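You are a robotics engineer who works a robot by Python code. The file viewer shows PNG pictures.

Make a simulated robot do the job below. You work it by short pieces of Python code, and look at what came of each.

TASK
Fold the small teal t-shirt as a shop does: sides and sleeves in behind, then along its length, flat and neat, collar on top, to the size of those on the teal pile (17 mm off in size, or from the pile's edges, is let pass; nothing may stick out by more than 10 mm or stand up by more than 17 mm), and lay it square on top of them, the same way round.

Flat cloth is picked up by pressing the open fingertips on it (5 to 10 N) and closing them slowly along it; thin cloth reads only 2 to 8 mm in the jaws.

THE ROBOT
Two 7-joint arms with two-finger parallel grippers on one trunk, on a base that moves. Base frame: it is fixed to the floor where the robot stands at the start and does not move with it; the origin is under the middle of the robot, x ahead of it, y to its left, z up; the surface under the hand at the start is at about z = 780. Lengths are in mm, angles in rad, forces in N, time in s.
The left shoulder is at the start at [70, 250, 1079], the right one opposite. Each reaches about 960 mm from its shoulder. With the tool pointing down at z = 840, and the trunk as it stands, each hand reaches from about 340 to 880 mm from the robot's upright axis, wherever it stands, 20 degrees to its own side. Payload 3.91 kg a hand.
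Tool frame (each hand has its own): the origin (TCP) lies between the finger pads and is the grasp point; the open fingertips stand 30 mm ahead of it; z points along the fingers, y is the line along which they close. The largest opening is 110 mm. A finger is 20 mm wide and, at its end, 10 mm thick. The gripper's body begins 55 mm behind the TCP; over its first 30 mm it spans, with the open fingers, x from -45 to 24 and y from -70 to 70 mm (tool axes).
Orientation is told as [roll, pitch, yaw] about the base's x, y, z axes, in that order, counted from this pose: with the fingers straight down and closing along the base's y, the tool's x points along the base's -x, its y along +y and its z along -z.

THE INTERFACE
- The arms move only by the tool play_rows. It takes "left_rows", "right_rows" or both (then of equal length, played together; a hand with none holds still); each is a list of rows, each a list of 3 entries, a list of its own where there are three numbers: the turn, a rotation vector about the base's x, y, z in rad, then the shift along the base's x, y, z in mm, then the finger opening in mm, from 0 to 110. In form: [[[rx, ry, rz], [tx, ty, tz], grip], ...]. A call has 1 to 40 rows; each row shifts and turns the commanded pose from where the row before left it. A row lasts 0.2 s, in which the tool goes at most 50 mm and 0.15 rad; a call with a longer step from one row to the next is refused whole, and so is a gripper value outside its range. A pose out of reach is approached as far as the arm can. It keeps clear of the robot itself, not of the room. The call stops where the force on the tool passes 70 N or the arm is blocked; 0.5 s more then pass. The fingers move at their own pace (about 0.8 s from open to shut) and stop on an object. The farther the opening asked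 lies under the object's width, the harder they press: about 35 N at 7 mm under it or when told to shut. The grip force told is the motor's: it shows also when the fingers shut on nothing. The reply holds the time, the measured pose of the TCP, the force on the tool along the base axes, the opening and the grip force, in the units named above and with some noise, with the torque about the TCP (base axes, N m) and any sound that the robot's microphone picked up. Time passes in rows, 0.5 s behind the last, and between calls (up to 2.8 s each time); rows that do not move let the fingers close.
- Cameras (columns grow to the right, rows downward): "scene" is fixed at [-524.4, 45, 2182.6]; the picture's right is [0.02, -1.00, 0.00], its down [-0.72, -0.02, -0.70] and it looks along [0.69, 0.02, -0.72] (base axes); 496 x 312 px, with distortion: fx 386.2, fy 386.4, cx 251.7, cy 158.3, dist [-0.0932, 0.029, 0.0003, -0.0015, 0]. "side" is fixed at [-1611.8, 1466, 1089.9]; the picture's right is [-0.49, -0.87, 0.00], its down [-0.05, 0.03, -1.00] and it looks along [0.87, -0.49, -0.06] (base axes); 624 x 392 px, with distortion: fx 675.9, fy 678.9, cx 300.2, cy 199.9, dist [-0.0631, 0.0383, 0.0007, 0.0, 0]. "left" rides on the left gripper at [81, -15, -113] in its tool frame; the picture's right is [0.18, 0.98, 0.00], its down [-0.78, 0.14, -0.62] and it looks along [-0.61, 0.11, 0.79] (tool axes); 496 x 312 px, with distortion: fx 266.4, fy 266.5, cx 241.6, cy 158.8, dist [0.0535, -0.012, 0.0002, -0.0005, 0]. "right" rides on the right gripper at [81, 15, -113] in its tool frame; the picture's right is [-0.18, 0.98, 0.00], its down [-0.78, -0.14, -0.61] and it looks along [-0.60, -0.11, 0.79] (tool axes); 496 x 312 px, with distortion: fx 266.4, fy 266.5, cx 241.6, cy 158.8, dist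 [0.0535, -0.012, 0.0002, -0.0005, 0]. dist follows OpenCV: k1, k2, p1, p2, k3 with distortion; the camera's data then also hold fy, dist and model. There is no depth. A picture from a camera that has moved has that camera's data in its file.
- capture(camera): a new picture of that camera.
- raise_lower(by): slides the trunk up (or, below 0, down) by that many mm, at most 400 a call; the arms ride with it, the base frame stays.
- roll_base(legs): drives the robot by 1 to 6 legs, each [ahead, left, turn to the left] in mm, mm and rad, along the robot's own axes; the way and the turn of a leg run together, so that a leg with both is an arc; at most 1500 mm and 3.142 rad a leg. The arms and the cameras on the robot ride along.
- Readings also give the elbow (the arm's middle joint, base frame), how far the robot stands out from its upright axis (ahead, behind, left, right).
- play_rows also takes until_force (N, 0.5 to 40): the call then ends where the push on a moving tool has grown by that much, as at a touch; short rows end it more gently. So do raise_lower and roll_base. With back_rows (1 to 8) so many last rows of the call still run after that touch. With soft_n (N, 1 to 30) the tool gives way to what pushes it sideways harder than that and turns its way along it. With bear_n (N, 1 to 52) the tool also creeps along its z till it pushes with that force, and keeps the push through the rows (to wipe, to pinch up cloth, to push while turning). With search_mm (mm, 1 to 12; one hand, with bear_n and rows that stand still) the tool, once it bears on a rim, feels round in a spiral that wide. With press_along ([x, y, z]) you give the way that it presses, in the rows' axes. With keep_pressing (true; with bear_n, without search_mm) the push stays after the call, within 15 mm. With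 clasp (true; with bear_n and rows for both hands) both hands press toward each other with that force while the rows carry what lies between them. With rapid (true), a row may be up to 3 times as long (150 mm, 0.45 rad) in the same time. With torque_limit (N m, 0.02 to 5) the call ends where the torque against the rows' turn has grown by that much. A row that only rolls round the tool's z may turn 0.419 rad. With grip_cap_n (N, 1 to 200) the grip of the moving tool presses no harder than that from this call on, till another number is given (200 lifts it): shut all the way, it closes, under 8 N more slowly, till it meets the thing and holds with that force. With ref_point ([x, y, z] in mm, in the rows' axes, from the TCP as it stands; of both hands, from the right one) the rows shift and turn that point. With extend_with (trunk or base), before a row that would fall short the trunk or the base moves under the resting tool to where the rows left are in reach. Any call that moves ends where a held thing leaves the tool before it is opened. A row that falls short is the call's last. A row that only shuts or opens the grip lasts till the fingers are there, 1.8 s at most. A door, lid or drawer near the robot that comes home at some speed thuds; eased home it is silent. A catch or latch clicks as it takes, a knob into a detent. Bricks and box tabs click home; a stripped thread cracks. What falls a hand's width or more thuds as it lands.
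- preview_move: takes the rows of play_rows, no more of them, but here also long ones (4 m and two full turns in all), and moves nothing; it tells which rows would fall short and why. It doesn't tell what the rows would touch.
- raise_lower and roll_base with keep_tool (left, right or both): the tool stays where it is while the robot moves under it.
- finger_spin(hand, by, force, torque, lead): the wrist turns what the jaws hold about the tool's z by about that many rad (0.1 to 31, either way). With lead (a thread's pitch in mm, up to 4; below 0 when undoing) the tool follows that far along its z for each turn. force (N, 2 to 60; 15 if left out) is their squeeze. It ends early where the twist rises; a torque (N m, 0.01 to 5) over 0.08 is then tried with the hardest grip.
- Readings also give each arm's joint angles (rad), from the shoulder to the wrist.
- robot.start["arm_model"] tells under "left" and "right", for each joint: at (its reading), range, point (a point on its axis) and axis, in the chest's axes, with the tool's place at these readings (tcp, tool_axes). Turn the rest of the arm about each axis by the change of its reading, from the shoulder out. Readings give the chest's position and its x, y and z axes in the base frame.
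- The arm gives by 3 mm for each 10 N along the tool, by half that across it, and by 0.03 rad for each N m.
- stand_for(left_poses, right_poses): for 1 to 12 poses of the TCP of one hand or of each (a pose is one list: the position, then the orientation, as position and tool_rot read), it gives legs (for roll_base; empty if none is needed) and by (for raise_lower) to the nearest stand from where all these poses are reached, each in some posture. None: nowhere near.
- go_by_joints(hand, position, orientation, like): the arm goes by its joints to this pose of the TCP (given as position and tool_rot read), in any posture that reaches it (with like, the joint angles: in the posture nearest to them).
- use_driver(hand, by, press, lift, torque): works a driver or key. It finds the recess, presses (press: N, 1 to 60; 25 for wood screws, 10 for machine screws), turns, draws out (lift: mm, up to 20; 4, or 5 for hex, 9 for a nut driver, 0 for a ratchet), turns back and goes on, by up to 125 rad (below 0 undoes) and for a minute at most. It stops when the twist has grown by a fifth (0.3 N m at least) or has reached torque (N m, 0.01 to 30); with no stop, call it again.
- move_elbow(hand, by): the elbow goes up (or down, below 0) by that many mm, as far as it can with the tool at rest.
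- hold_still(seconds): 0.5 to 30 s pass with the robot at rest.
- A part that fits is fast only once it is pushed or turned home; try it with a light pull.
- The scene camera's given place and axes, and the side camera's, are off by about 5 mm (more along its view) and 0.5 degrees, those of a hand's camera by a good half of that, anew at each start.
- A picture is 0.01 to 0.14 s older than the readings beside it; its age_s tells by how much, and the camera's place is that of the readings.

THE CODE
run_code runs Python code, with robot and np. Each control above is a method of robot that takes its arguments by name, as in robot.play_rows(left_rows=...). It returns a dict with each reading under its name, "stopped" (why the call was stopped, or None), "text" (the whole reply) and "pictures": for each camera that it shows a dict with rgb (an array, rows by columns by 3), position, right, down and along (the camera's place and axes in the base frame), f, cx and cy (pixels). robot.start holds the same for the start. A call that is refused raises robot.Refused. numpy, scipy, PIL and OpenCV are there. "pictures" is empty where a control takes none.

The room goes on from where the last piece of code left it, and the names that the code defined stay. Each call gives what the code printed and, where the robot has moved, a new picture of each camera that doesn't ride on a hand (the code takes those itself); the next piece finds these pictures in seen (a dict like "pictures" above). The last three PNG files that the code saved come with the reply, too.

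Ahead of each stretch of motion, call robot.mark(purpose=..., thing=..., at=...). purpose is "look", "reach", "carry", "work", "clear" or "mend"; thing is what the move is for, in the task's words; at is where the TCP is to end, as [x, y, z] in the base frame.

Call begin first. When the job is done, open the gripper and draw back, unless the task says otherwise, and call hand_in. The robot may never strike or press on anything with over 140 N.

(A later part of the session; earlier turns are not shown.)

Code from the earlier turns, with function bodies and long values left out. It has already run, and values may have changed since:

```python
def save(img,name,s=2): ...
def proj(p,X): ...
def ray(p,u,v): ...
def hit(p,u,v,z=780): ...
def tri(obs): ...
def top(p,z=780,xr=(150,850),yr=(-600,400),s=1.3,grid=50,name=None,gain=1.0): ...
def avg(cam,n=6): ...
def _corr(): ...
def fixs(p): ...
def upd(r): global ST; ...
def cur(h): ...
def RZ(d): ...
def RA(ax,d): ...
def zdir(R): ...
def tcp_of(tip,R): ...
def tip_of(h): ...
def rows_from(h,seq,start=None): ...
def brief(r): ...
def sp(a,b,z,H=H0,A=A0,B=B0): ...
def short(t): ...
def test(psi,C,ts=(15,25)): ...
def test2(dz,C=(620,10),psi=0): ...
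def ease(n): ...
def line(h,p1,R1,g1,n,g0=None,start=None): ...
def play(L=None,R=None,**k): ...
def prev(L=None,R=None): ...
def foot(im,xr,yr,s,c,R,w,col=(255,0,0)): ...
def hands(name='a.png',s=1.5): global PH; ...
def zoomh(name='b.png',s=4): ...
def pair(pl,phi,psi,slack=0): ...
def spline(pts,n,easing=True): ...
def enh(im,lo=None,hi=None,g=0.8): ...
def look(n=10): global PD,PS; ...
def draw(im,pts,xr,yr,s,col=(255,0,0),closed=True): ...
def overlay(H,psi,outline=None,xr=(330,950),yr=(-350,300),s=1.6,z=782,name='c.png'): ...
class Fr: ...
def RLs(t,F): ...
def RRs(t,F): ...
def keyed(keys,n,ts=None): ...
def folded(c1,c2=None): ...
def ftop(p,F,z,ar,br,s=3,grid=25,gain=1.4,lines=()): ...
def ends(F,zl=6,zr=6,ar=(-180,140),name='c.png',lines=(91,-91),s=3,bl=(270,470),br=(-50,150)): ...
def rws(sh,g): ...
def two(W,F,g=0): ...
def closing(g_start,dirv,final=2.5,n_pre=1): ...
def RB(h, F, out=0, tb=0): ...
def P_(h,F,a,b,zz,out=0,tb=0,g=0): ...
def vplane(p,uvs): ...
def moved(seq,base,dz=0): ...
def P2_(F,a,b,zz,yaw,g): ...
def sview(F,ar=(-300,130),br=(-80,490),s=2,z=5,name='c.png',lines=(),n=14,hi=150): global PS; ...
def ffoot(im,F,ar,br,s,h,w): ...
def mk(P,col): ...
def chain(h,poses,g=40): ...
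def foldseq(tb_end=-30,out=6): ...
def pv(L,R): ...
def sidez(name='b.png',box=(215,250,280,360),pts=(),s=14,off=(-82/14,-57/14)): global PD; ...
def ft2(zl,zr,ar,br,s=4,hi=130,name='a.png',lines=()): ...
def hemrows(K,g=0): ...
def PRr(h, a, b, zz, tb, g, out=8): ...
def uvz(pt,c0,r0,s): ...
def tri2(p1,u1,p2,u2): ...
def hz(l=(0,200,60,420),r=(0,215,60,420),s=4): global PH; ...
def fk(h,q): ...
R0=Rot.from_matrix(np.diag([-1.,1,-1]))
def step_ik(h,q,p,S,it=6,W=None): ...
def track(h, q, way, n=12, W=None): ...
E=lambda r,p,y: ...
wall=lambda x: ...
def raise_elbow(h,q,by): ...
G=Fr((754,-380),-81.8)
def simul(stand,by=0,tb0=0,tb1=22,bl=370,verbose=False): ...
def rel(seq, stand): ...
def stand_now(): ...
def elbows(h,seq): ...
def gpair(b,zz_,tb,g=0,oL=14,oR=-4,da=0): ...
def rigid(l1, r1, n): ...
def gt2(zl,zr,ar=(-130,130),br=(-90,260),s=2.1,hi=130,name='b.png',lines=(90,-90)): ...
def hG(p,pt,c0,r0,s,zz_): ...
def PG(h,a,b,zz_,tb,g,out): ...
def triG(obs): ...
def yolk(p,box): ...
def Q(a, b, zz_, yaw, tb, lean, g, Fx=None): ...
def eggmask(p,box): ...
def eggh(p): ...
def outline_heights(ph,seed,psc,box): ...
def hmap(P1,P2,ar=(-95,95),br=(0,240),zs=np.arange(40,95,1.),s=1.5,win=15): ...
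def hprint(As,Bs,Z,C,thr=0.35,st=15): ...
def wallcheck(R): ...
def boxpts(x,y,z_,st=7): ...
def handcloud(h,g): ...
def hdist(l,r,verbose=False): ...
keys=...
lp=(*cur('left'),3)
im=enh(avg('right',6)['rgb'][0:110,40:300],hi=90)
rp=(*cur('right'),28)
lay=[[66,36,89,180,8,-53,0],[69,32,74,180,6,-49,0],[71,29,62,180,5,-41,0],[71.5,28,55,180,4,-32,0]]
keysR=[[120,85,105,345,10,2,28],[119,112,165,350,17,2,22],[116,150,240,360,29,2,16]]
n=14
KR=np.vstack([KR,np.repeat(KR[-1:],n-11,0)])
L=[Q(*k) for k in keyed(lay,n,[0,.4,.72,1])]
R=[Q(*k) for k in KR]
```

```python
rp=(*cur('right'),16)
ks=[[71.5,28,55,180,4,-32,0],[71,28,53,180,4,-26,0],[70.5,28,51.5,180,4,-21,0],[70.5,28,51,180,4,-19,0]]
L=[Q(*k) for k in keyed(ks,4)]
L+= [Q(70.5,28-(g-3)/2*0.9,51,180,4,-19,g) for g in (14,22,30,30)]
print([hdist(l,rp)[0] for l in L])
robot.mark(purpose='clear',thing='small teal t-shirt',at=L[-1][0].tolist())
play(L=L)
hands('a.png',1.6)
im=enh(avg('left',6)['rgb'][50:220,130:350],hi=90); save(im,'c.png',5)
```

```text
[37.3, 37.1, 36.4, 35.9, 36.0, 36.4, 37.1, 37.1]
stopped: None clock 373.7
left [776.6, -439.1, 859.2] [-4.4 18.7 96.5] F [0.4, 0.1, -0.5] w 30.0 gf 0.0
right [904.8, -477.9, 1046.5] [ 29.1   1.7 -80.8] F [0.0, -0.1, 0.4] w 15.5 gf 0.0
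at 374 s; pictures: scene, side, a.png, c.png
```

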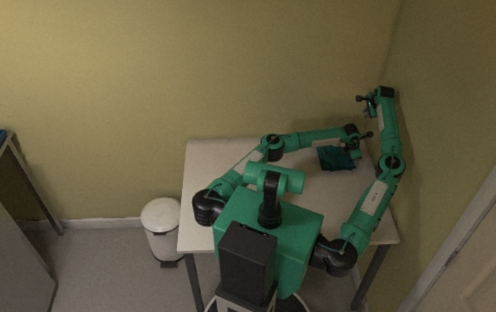

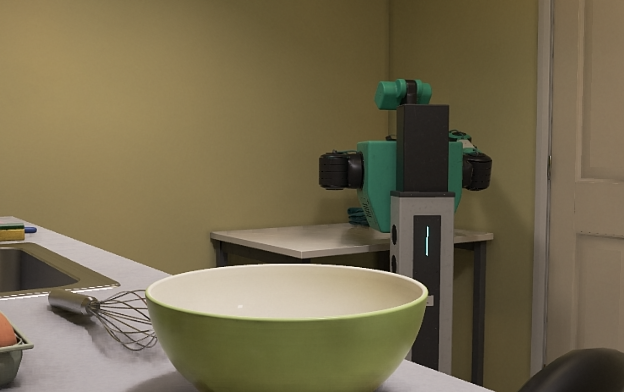

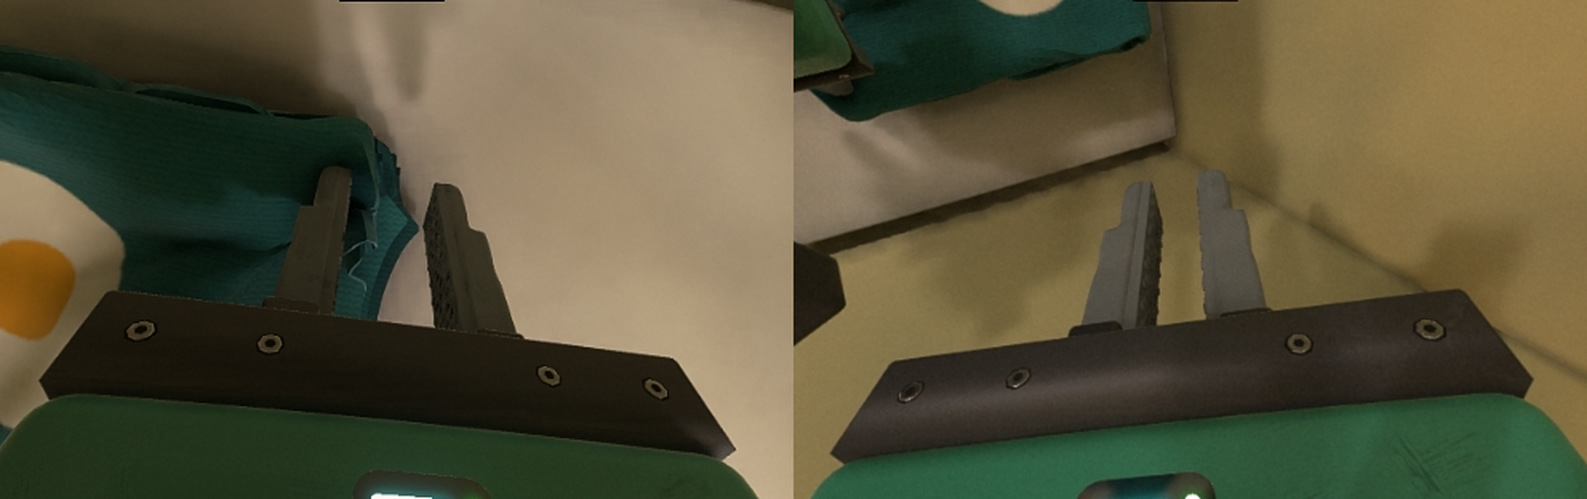

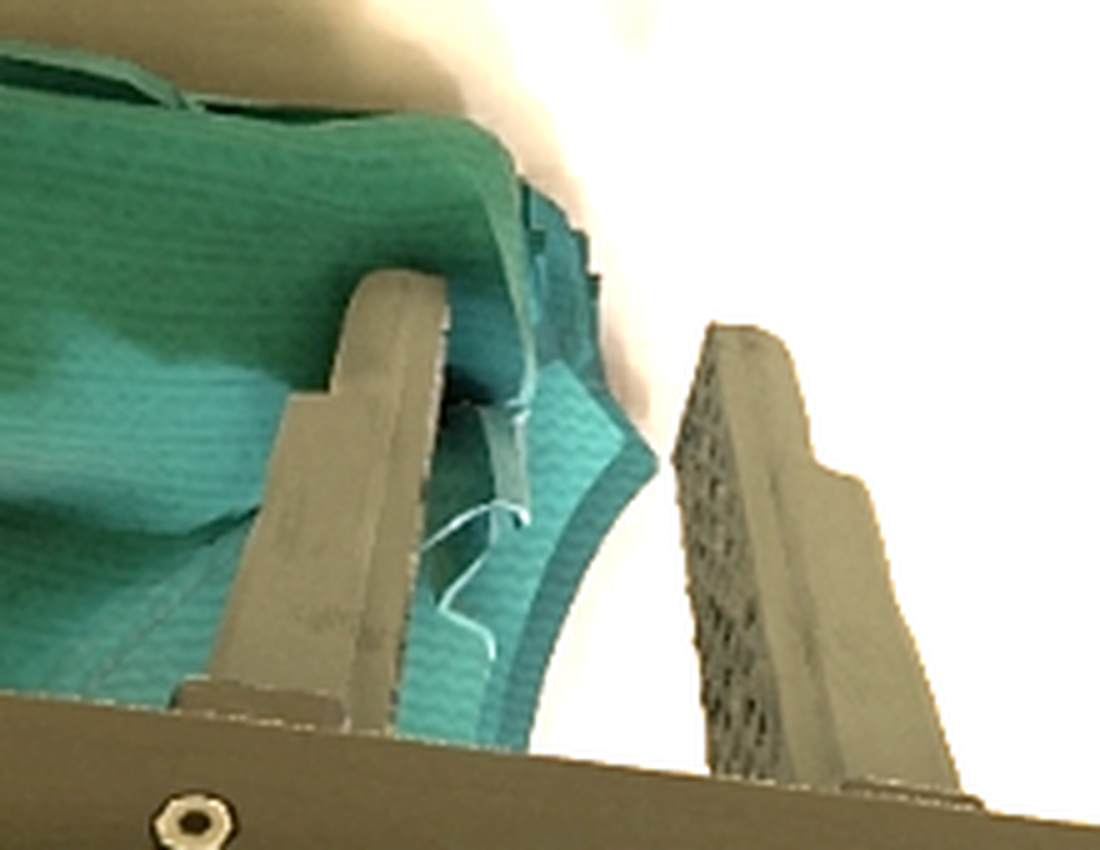

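```python
rp=(*cur('right'),16)
b0=28-13.5*.9
ks=[[70.5,b0,51,180,4,-19,30],[66,b0-4,52,180,3,-16,30],[62,b0-11,51.5,180,2,-13,30],[60,b0-18,49,180,1,-11,30]]
L=[Q(*k) for k in keyed(ks,8)]
print([hdist(l,rp)[0] for l in L])
robot.mark(purpose='work',thing='small teal t-shirt',at=L[-1][0].tolist())
play(L=L)
r=upd(robot.play_rows(left_rows=[rws([0,0,0],30)]*4,bear_n=4)); brief(r); print(G.ab(tip_of('left')))
hands('a.png',1.6)
im=enh(avg('left',6)['rgb'][50:220,130:350],hi=90); save(im,'c.png',5)
```

```text
[36.7, 36.4, 36.7, 37.9, 39.8, 37.8, 35.9, 35.0]
stopped: None clock 376.5
left [759.0, -433.7, 858.6] [-1.1 11.2 98.3] F [0.5, -0.2, -0.6] w 30.0 gf 0.4
right [904.9, -477.8, 1046.4] [ 29.1   1.7 -80.8] F [0.1, 0.0, 0.5] w 15.5 gf 0.0
stopped: None clock 377.9
left [758.9, -435.0, 853.6] [-1.2 11.2 98.3] F [-0.2, 0.9, 3.8] w 30.0 gf 0.1
right [904.8, -477.2, 1047.0] [ 29.1   1.7 -80.8] F [0.2, 0.0, 0.3] w 15.5 gf 0.0
[61.  -2.4 44.2]
at 378 s; pictures: scene, side, a.png, c.png
```

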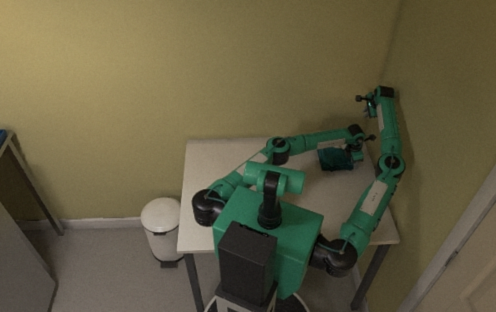

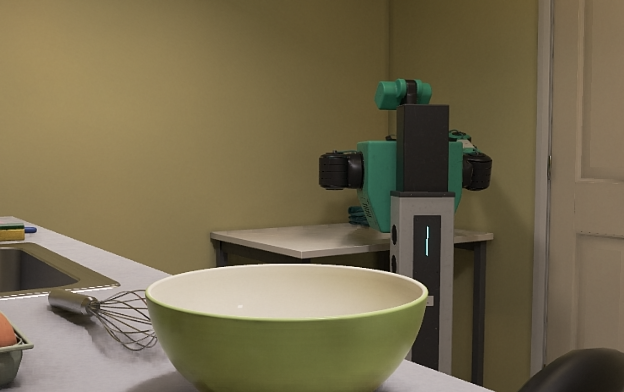

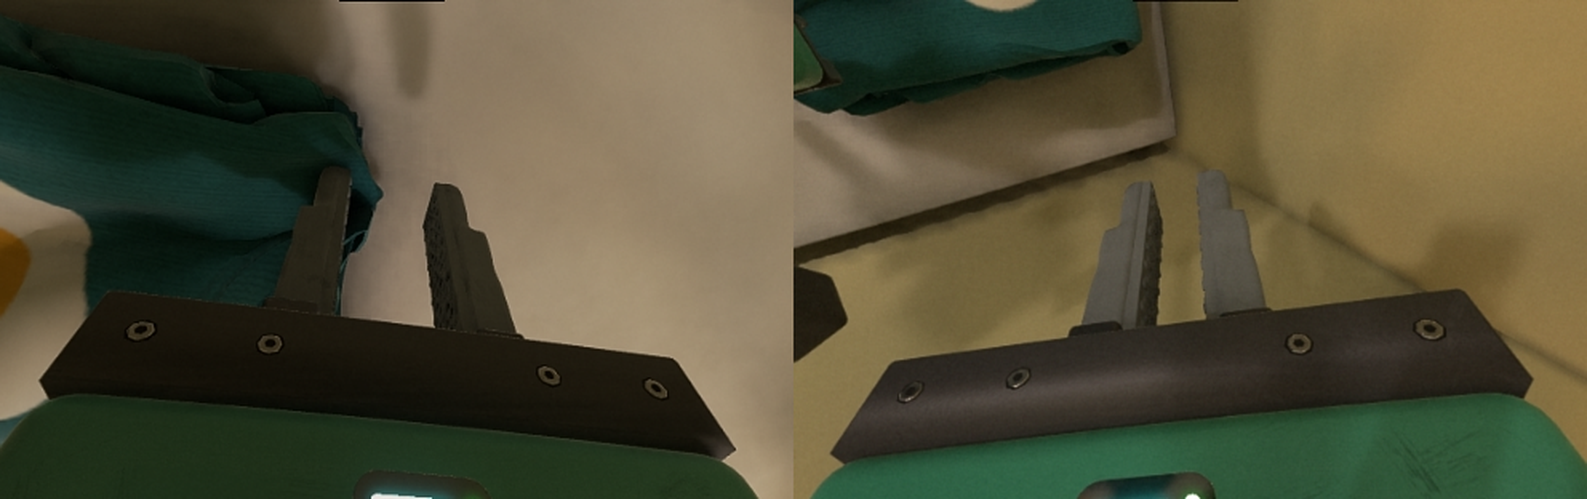

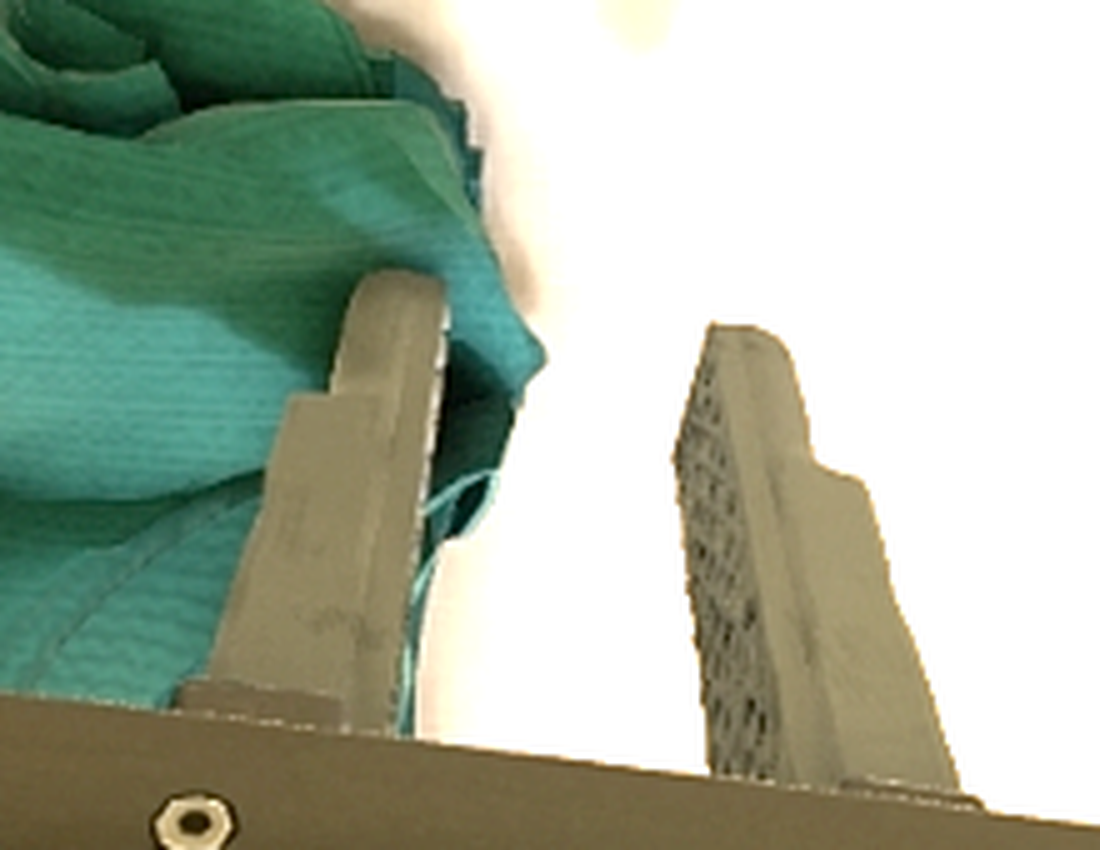

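```python
PH={c:avg(c,6) for c in ['left','right']}
gt2(52,56,ar=(-60,140),br=(-20,260),s=2.8)
im=enh(PH['right']['rgb'][0:100,0:250],hi=90); save(im,'a.png',6)
for c in PH: print(c,G.ab(PH[c]['position']))
```

```text
left [111.9   9.  199.4]
right [ 41.7  91.7 374.7]
at 378 s; pictures: b.png, a.png
```

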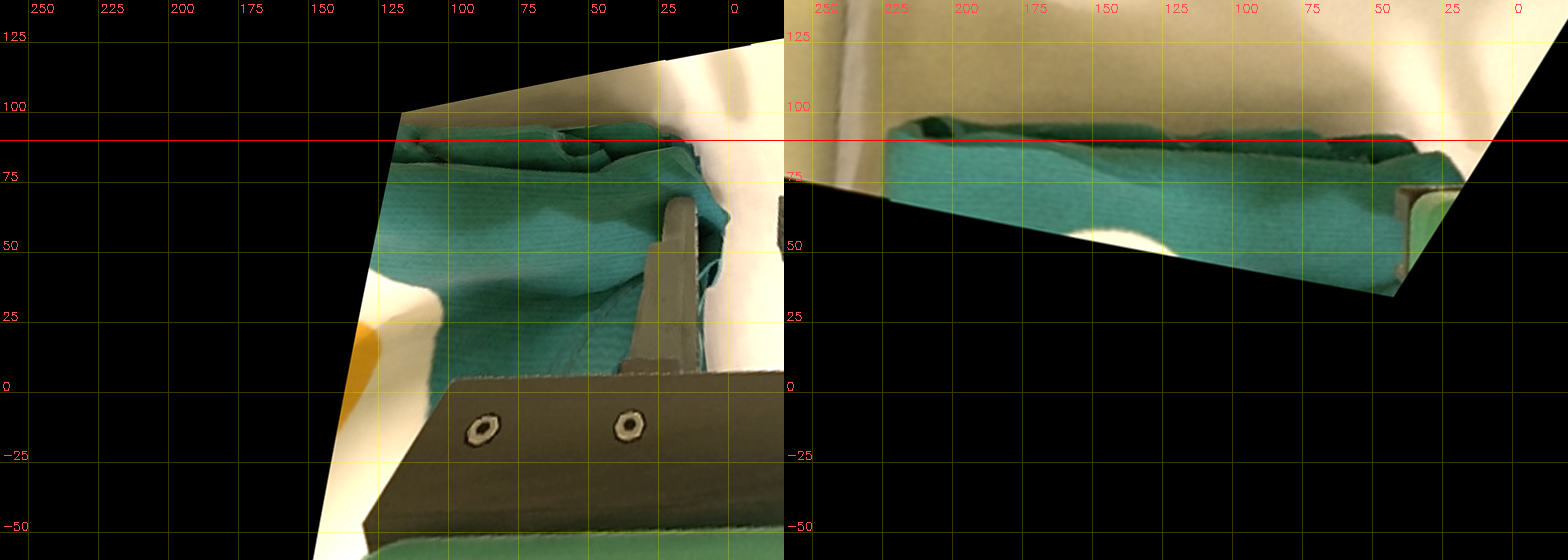

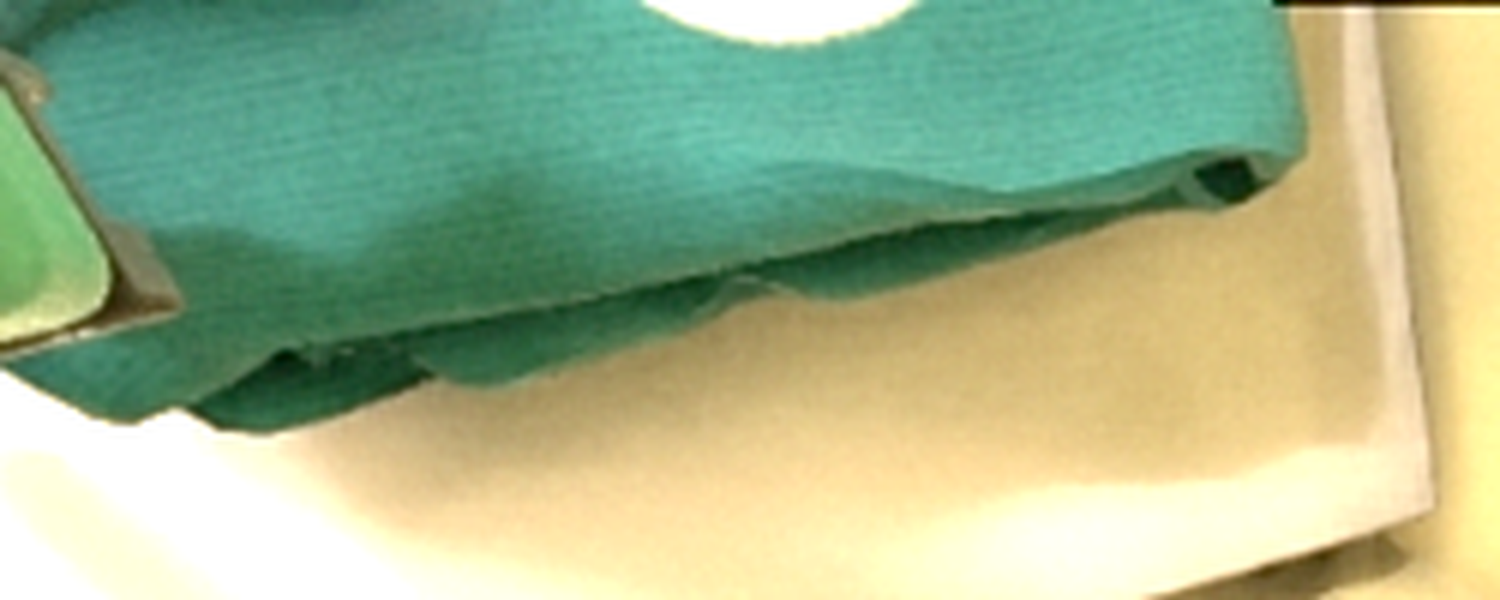

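```python
rp=(*cur('right'),16)
ks=[[61,-2.4,44.2,180,1,-11,30],[61,-2.4,47.5,180,1,-11,30],[66,-1,48,180,1,-11,30],[72,0.5,48,180,1,-11,30]]
L=[Q(*k) for k in keyed(ks,8,[0,.25,.62,1])]
print([hdist(l,rp)[0] for l in L])
robot.mark(purpose='mend',thing='small teal t-shirt',at=L[-1][0].tolist())
play(L=L)
PH={c:avg(c,6) for c in ['left','right']}
gt2(52,56,ar=(-60,140),br=(-20,260),s=2.8)
im=enh(PH['left']['rgb'][0:220,0:330],hi=90); save(im,'a.png',4)
```

```text
[34.8, 34.3, 33.7, 31.3, 28.8, 26.8, 25.1, 23.8]
stopped: None clock 381.2
left [763.7, -445.3, 855.6] [-0.7 11.  97.9] F [0.8, -0.3, -0.4] w 30.0 gf 0.3
right [905.2, -477.4, 1046.6] [ 29.1   1.7 -80.8] F [0.1, 0.1, 0.4] w 15.5 gf 0.1
at 382 s; pictures: scene, side, b.png, a.png
```

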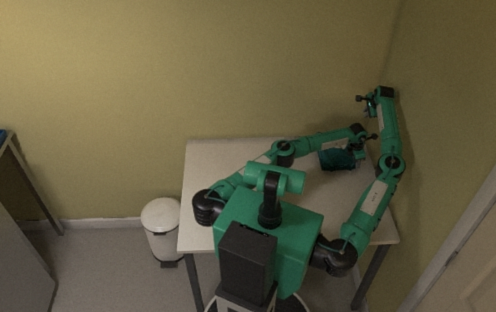

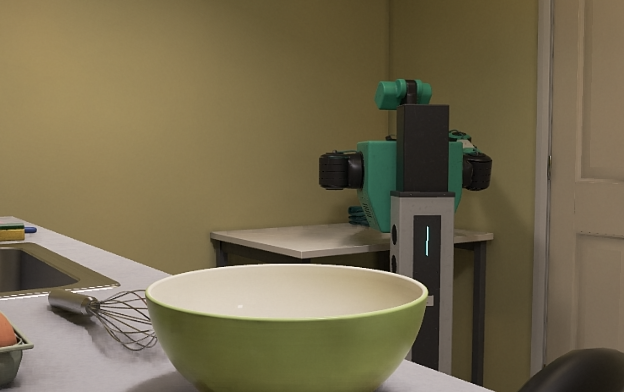

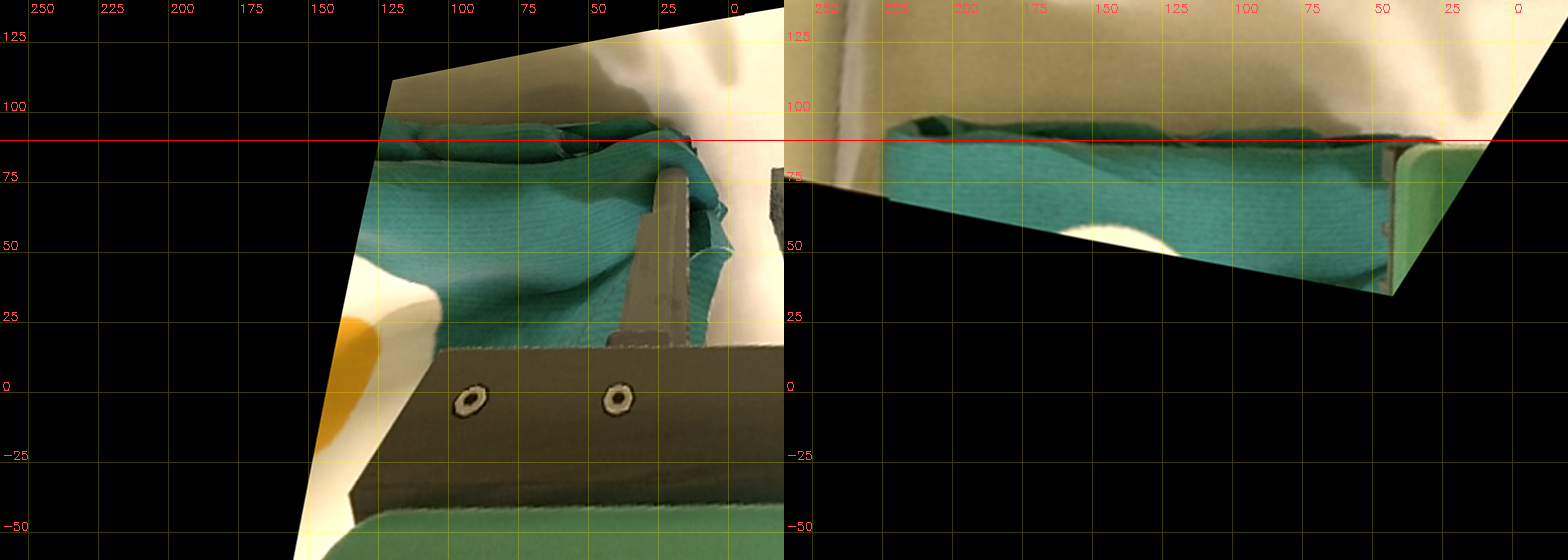

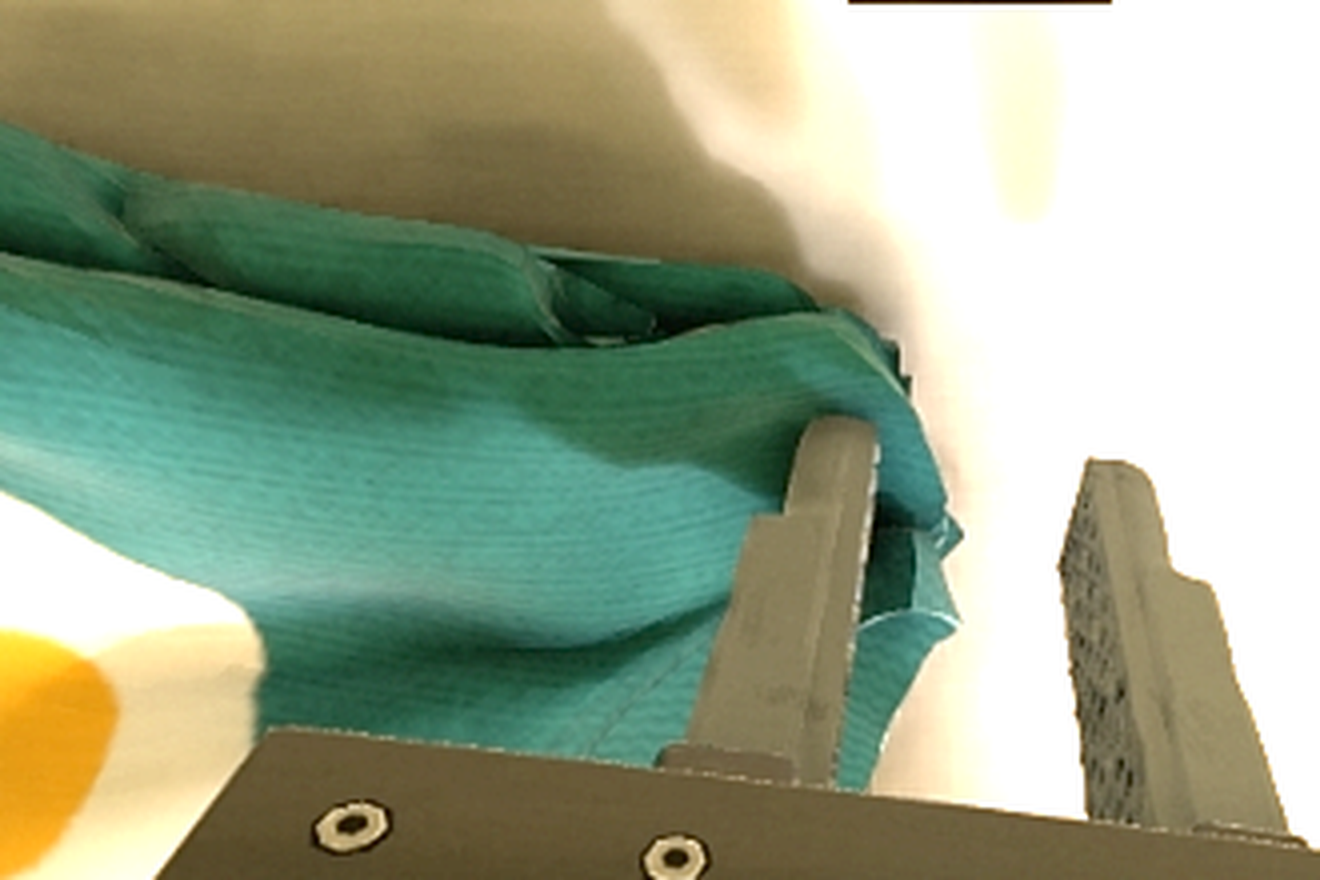

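```python
rp=(*cur('right'),16)
ks=[[72,0.5,47.5,180,1,-11,30],[76,2,47,180,1,-13,30],[76.5,2.5,52,180,1,-14,30],[75,6,72,180,2,-16,30],[66,40,120,180,4,-22,24],[52,85,165,180,6,-28,16]]
L=[Q(*k) for k in keyed(ks,16,[0,.22,.36,.52,.76,1])]
print([hdist(l,rp)[0] for l in L]); prev(L=L)
print(G.ab(L[-1][0]+(L[-1][1]*R0).apply([81,-15,-113])))
```

```text
[24.8, 25.5, 26.4, 27.7, 29.0, 30.0, 32.1, 22.7, 10.4, 1.1, 1.0, 0.8, 1.1, 2.0, 1.6, 2.9]
every row is in reach
[ 56.4  82.7 330. ]
at 382 s; pictures: scene, side
```

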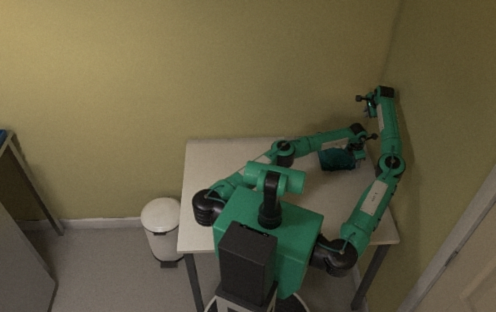

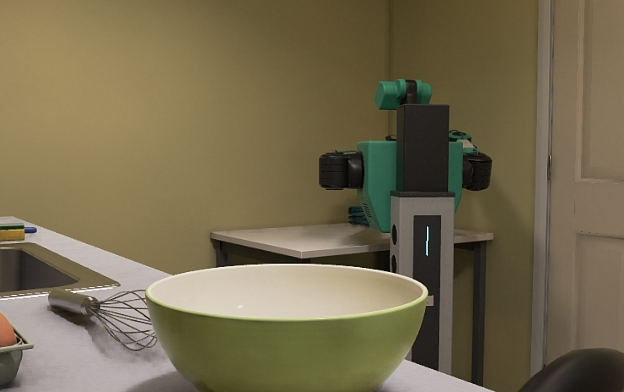

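```python
ks=[[72,0.5,47.5,180,1,-11,30],[76,2,47,180,1,-13,30],[76.5,2.5,52,180,1,-15,30],[72,5,68,180,2,-20,30],[36,35,92,180,3,-34,26],[-15,85,115,180,5,-46,20],[-40,110,125,180,6,-50,16]]
L=[Q(*k) for k in keyed(ks,20,[0,.18,.3,.42,.62,.85,1])]
print([hdist(l,rp)[0] for l in L]); prev(L=L)
print(G.ab(L[-1][0]+(L[-1][1]*R0).apply([81,-15,-113])))
```

```text
[24.3, 24.7, 25.5, 26.9, 29.0, 31.5, 35.4, 29.4, 23.1, 16.7, 27.8, 51.1, 64.6, 65.6, 73.3, 82.6, 90.5, 97.6, 103.5, 108.1]
every row is in reach
[-97.5 108.8 279.7]
at 382 s; pictures: scene, side
```

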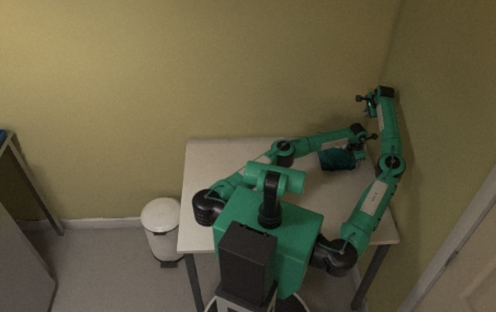

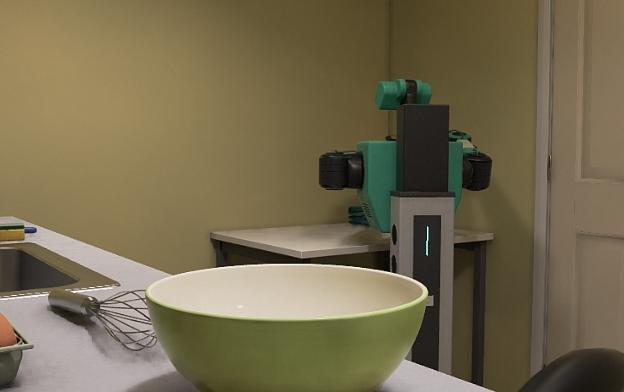

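```python
ks=[[72,0.5,47.5,180,1,-11,30],[76,2,47,180,1,-13,30],[76.5,2.5,52,180,1,-16,30],[71,4,68,180,2,-24,30],[34,30,90,180,3,-39,26],[-15,85,115,180,5,-47,20],[-45,110,130,180,6,-50,16]]
L=[Q(*k) for k in keyed(ks,20,[0,.18,.3,.42,.62,.85,1])]
d=[hdist(l,rp)[0] for l in L]; print(d); assert min(d)>20
robot.mark(purpose='clear',thing='small teal t-shirt',at=L[-1][0].tolist())
play(L=L)
PH={c:avg(c,6) for c in ['left','right']}; P1=PH['left']
gt2(60,58,ar=(-130,130),br=(-30,270),s=2.6)
im=enh(PH['left']['rgb'],hi=110); save(im,'a.png',2.8)
```

```text
[23.8, 24.0, 24.9, 26.6, 29.2, 33.4, 37.2, 30.6, 24.8, 23.9, 47.7, 69.2, 70.9, 72.7, 78.2, 85.4, 92.2, 98.8, 104.7, 109.4]
stopped: None clock 387.1
left [851.0, -297.1, 928.3] [-9.4 49.2 91.2] F [0.5, 0.3, -0.6] w 16.6 gf 0.1
right [905.5, -476.6, 1046.8] [ 29.1   1.7 -80.8] F [0.3, 0.0, 0.3] w 15.5 gf 0.1
at 387 s; pictures: scene, side, b.png, a.png
```

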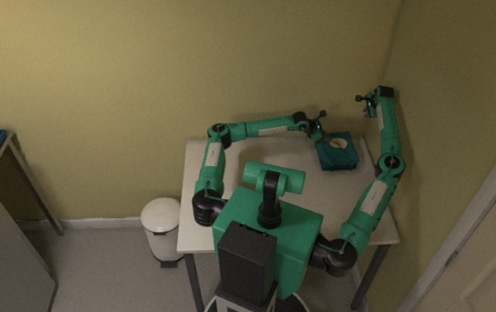

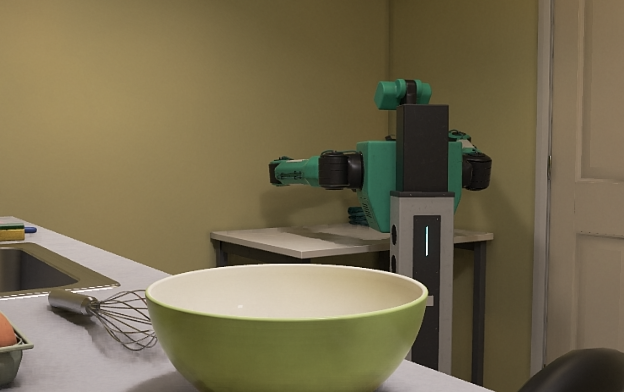

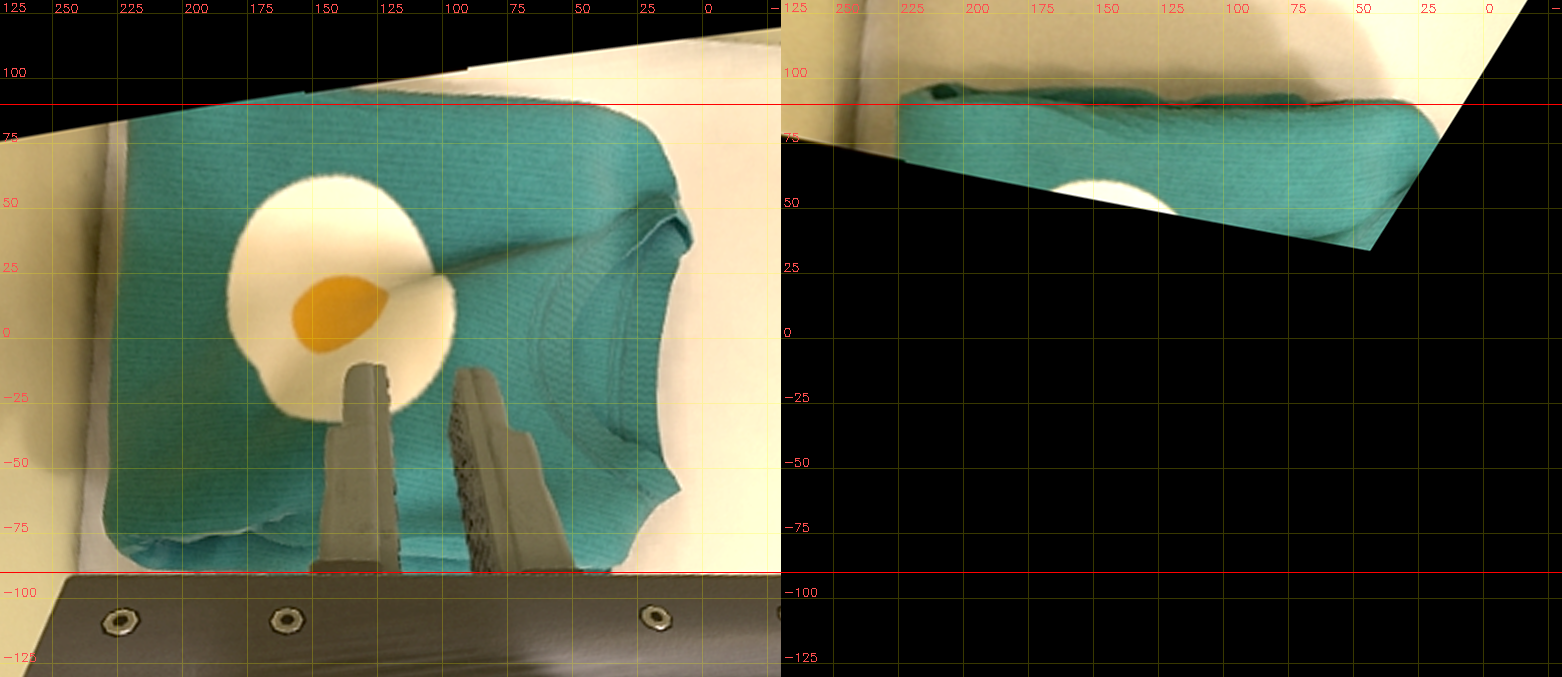

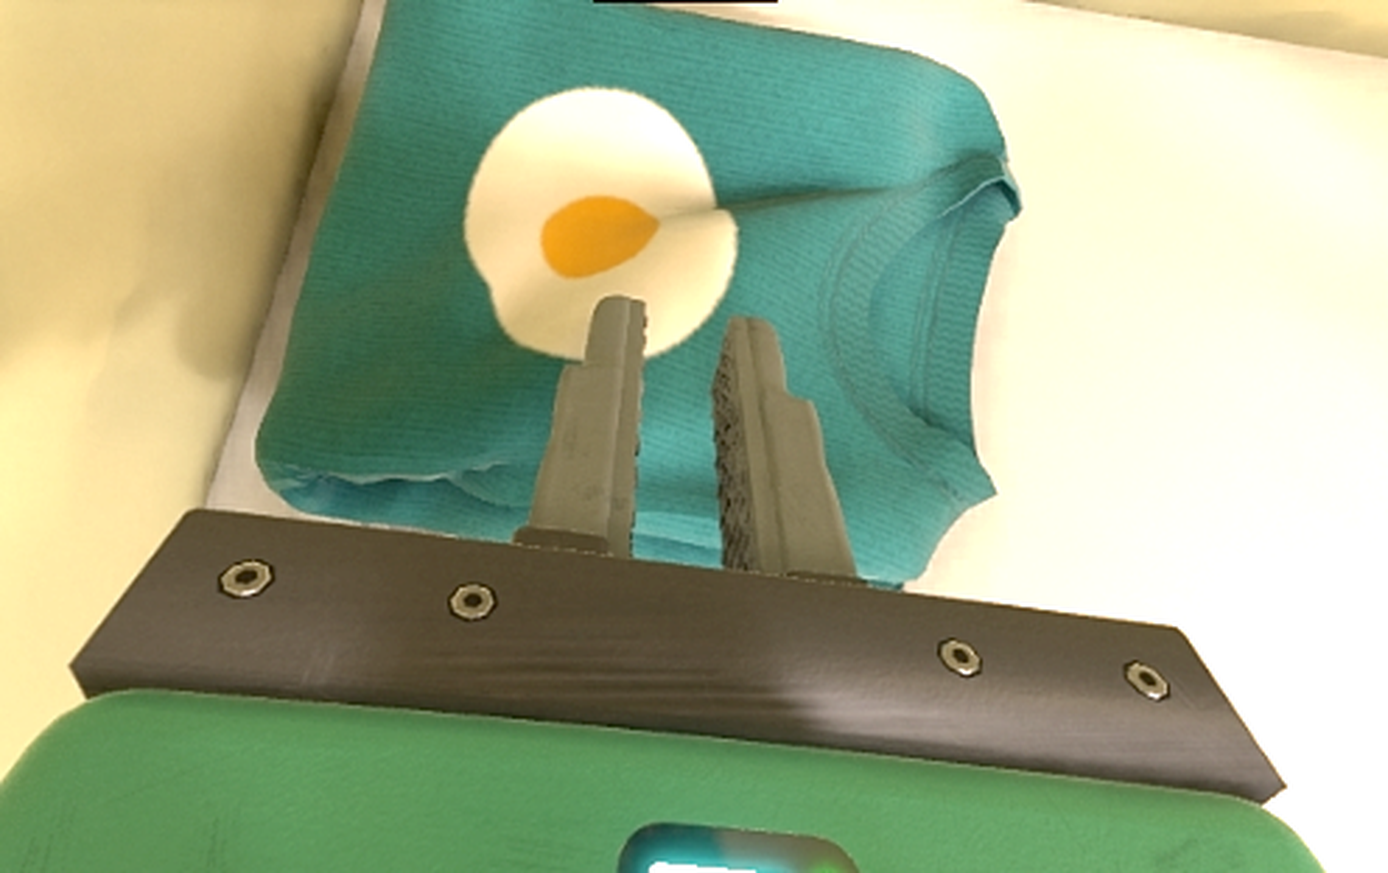

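```python
ks=[[-45,110,130,180,6,-50,16],[-85,112,145,180,6,-50,16]]
L=[Q(*k) for k in keyed(ks,6)]
robot.mark(purpose='clear',thing='small teal t-shirt',at=L[-1][0].tolist())
play(L=L)
PH={c:avg(c,8) for c in ['left','right']}; P2=PH['left']
print(G.ab(P1['position']),G.ab(P2['position']))
gt2(60,58,ar=(-130,130),br=(-30,270),s=2.6)
im=enh(PH['left']['rgb'][0:200,50:400],hi=110); save(im,'a.png',4)
hm=hmap(P1,P2); hprint(*hm)
```

```text
stopped: None clock 388.6
left [847.7, -257.3, 944.7] [-9.4 49.7 91.2] F [0.4, 0.0, -0.8] w 16.6 gf 0.0
right [905.4, -476.4, 1046.9] [ 29.1   1.6 -80.8] F [0.3, 0.1, 0.4] w 15.5 gf 0.0
[-102.3  107.5  283.2] [-143.4  110.   299.2]
     225 210 195 180 165 150 135 120 105  90  75  60  45  30  15
  75  42   .   .  41  46   .   .   .   .   .   .   .  62  59  60
  60  52   .  40  49  59  58  61  61  51  65  69  66  62  49  66
  45  58  68  40  60  60  64  66  64  62  60  60  58  55  50  52
  30  59  65  44  59  64  53  55  66  62  61  61  61  57  47  44
  15  58  60  58  61  57  56  59  60  66  44  70  61  55  45  43
   0  55  56  58  64  65  65  70  70  71  74  69  59  51  43  42
 -15  55  56   .  66  68  69   .   .  74  75  65  57  52  44  43
 -30   .  63  66  69  71  78   .  79  76   .   .  58  53  51  46
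 -45   .  68   .   .  77  80  81   .  73   .   .   .  57  56  58
 -60  62  74  79  80  80  80   .   .   .   .   .   .  63  59  45
 -75  71  76  67  70  62  66   .   .  72   .   .   .  67  50  45
at 389 s; pictures: scene, side, b.png, a.png
```

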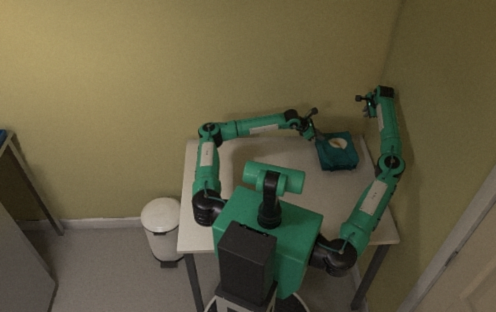

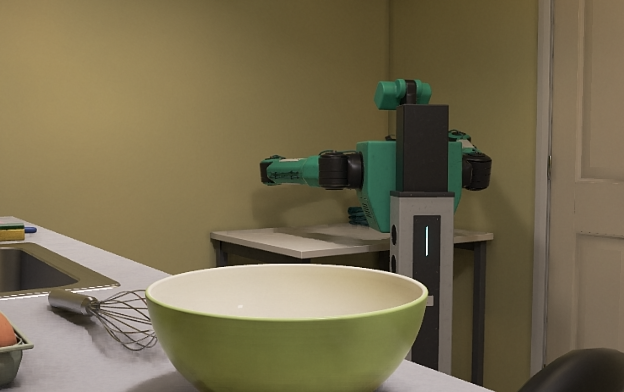

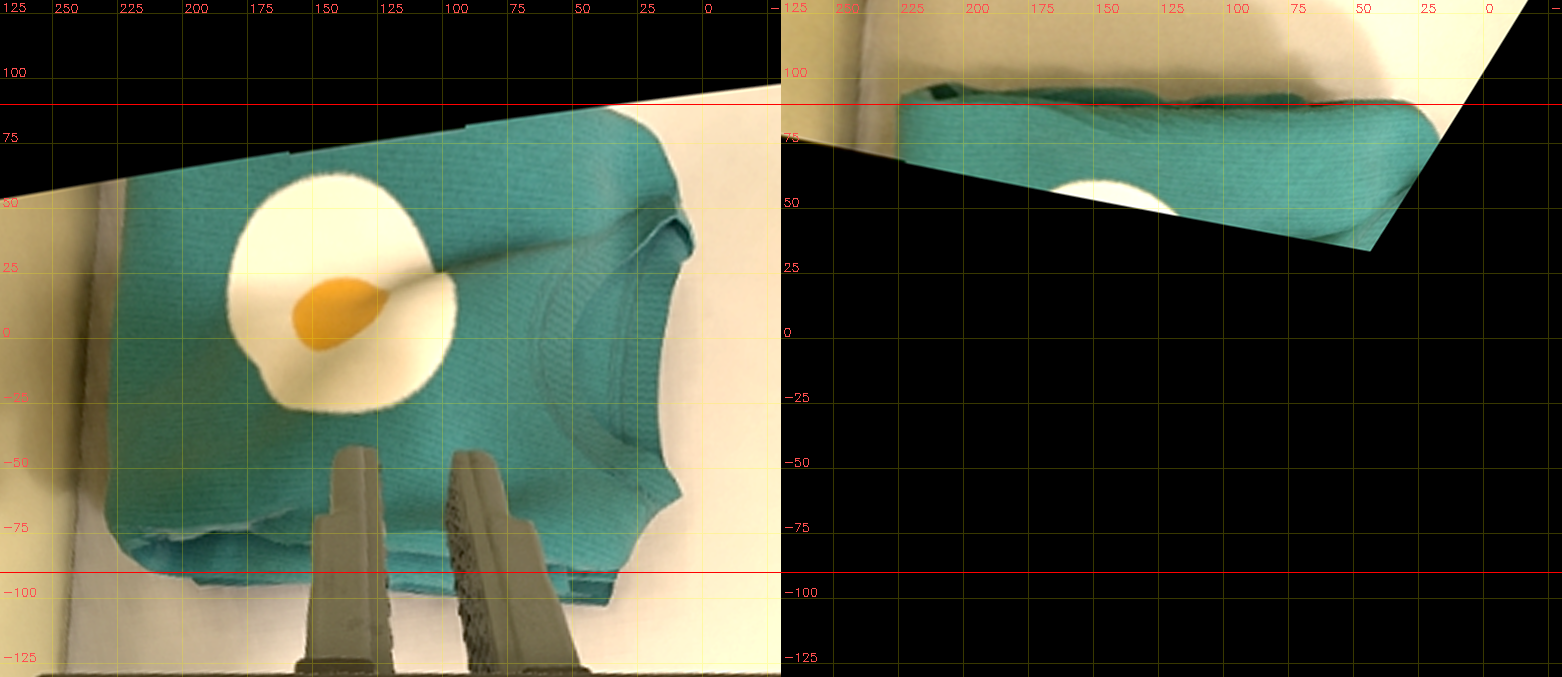

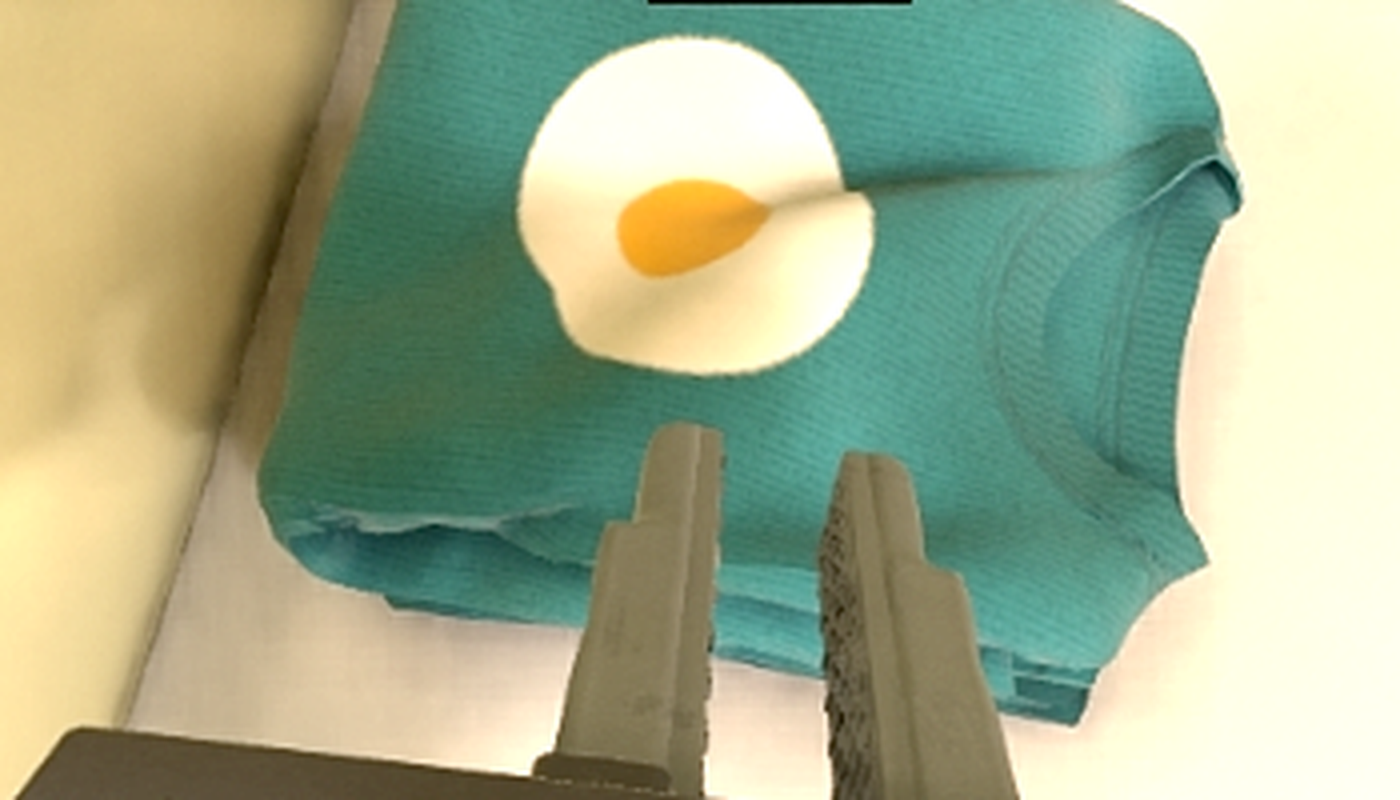

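```python
sidez('b.png',box=(195,240,335,385),s=18)
PS=avg('scene',12); save(enh(PS['rgb'][122:178,305:368],hi=130),'c.png',14)
im=enh(P2['rgb'][100:200,100:340],hi=100); save(im,'a.png',6)
```

```text
at 389 s; pictures: b.png, c.png, a.png
```

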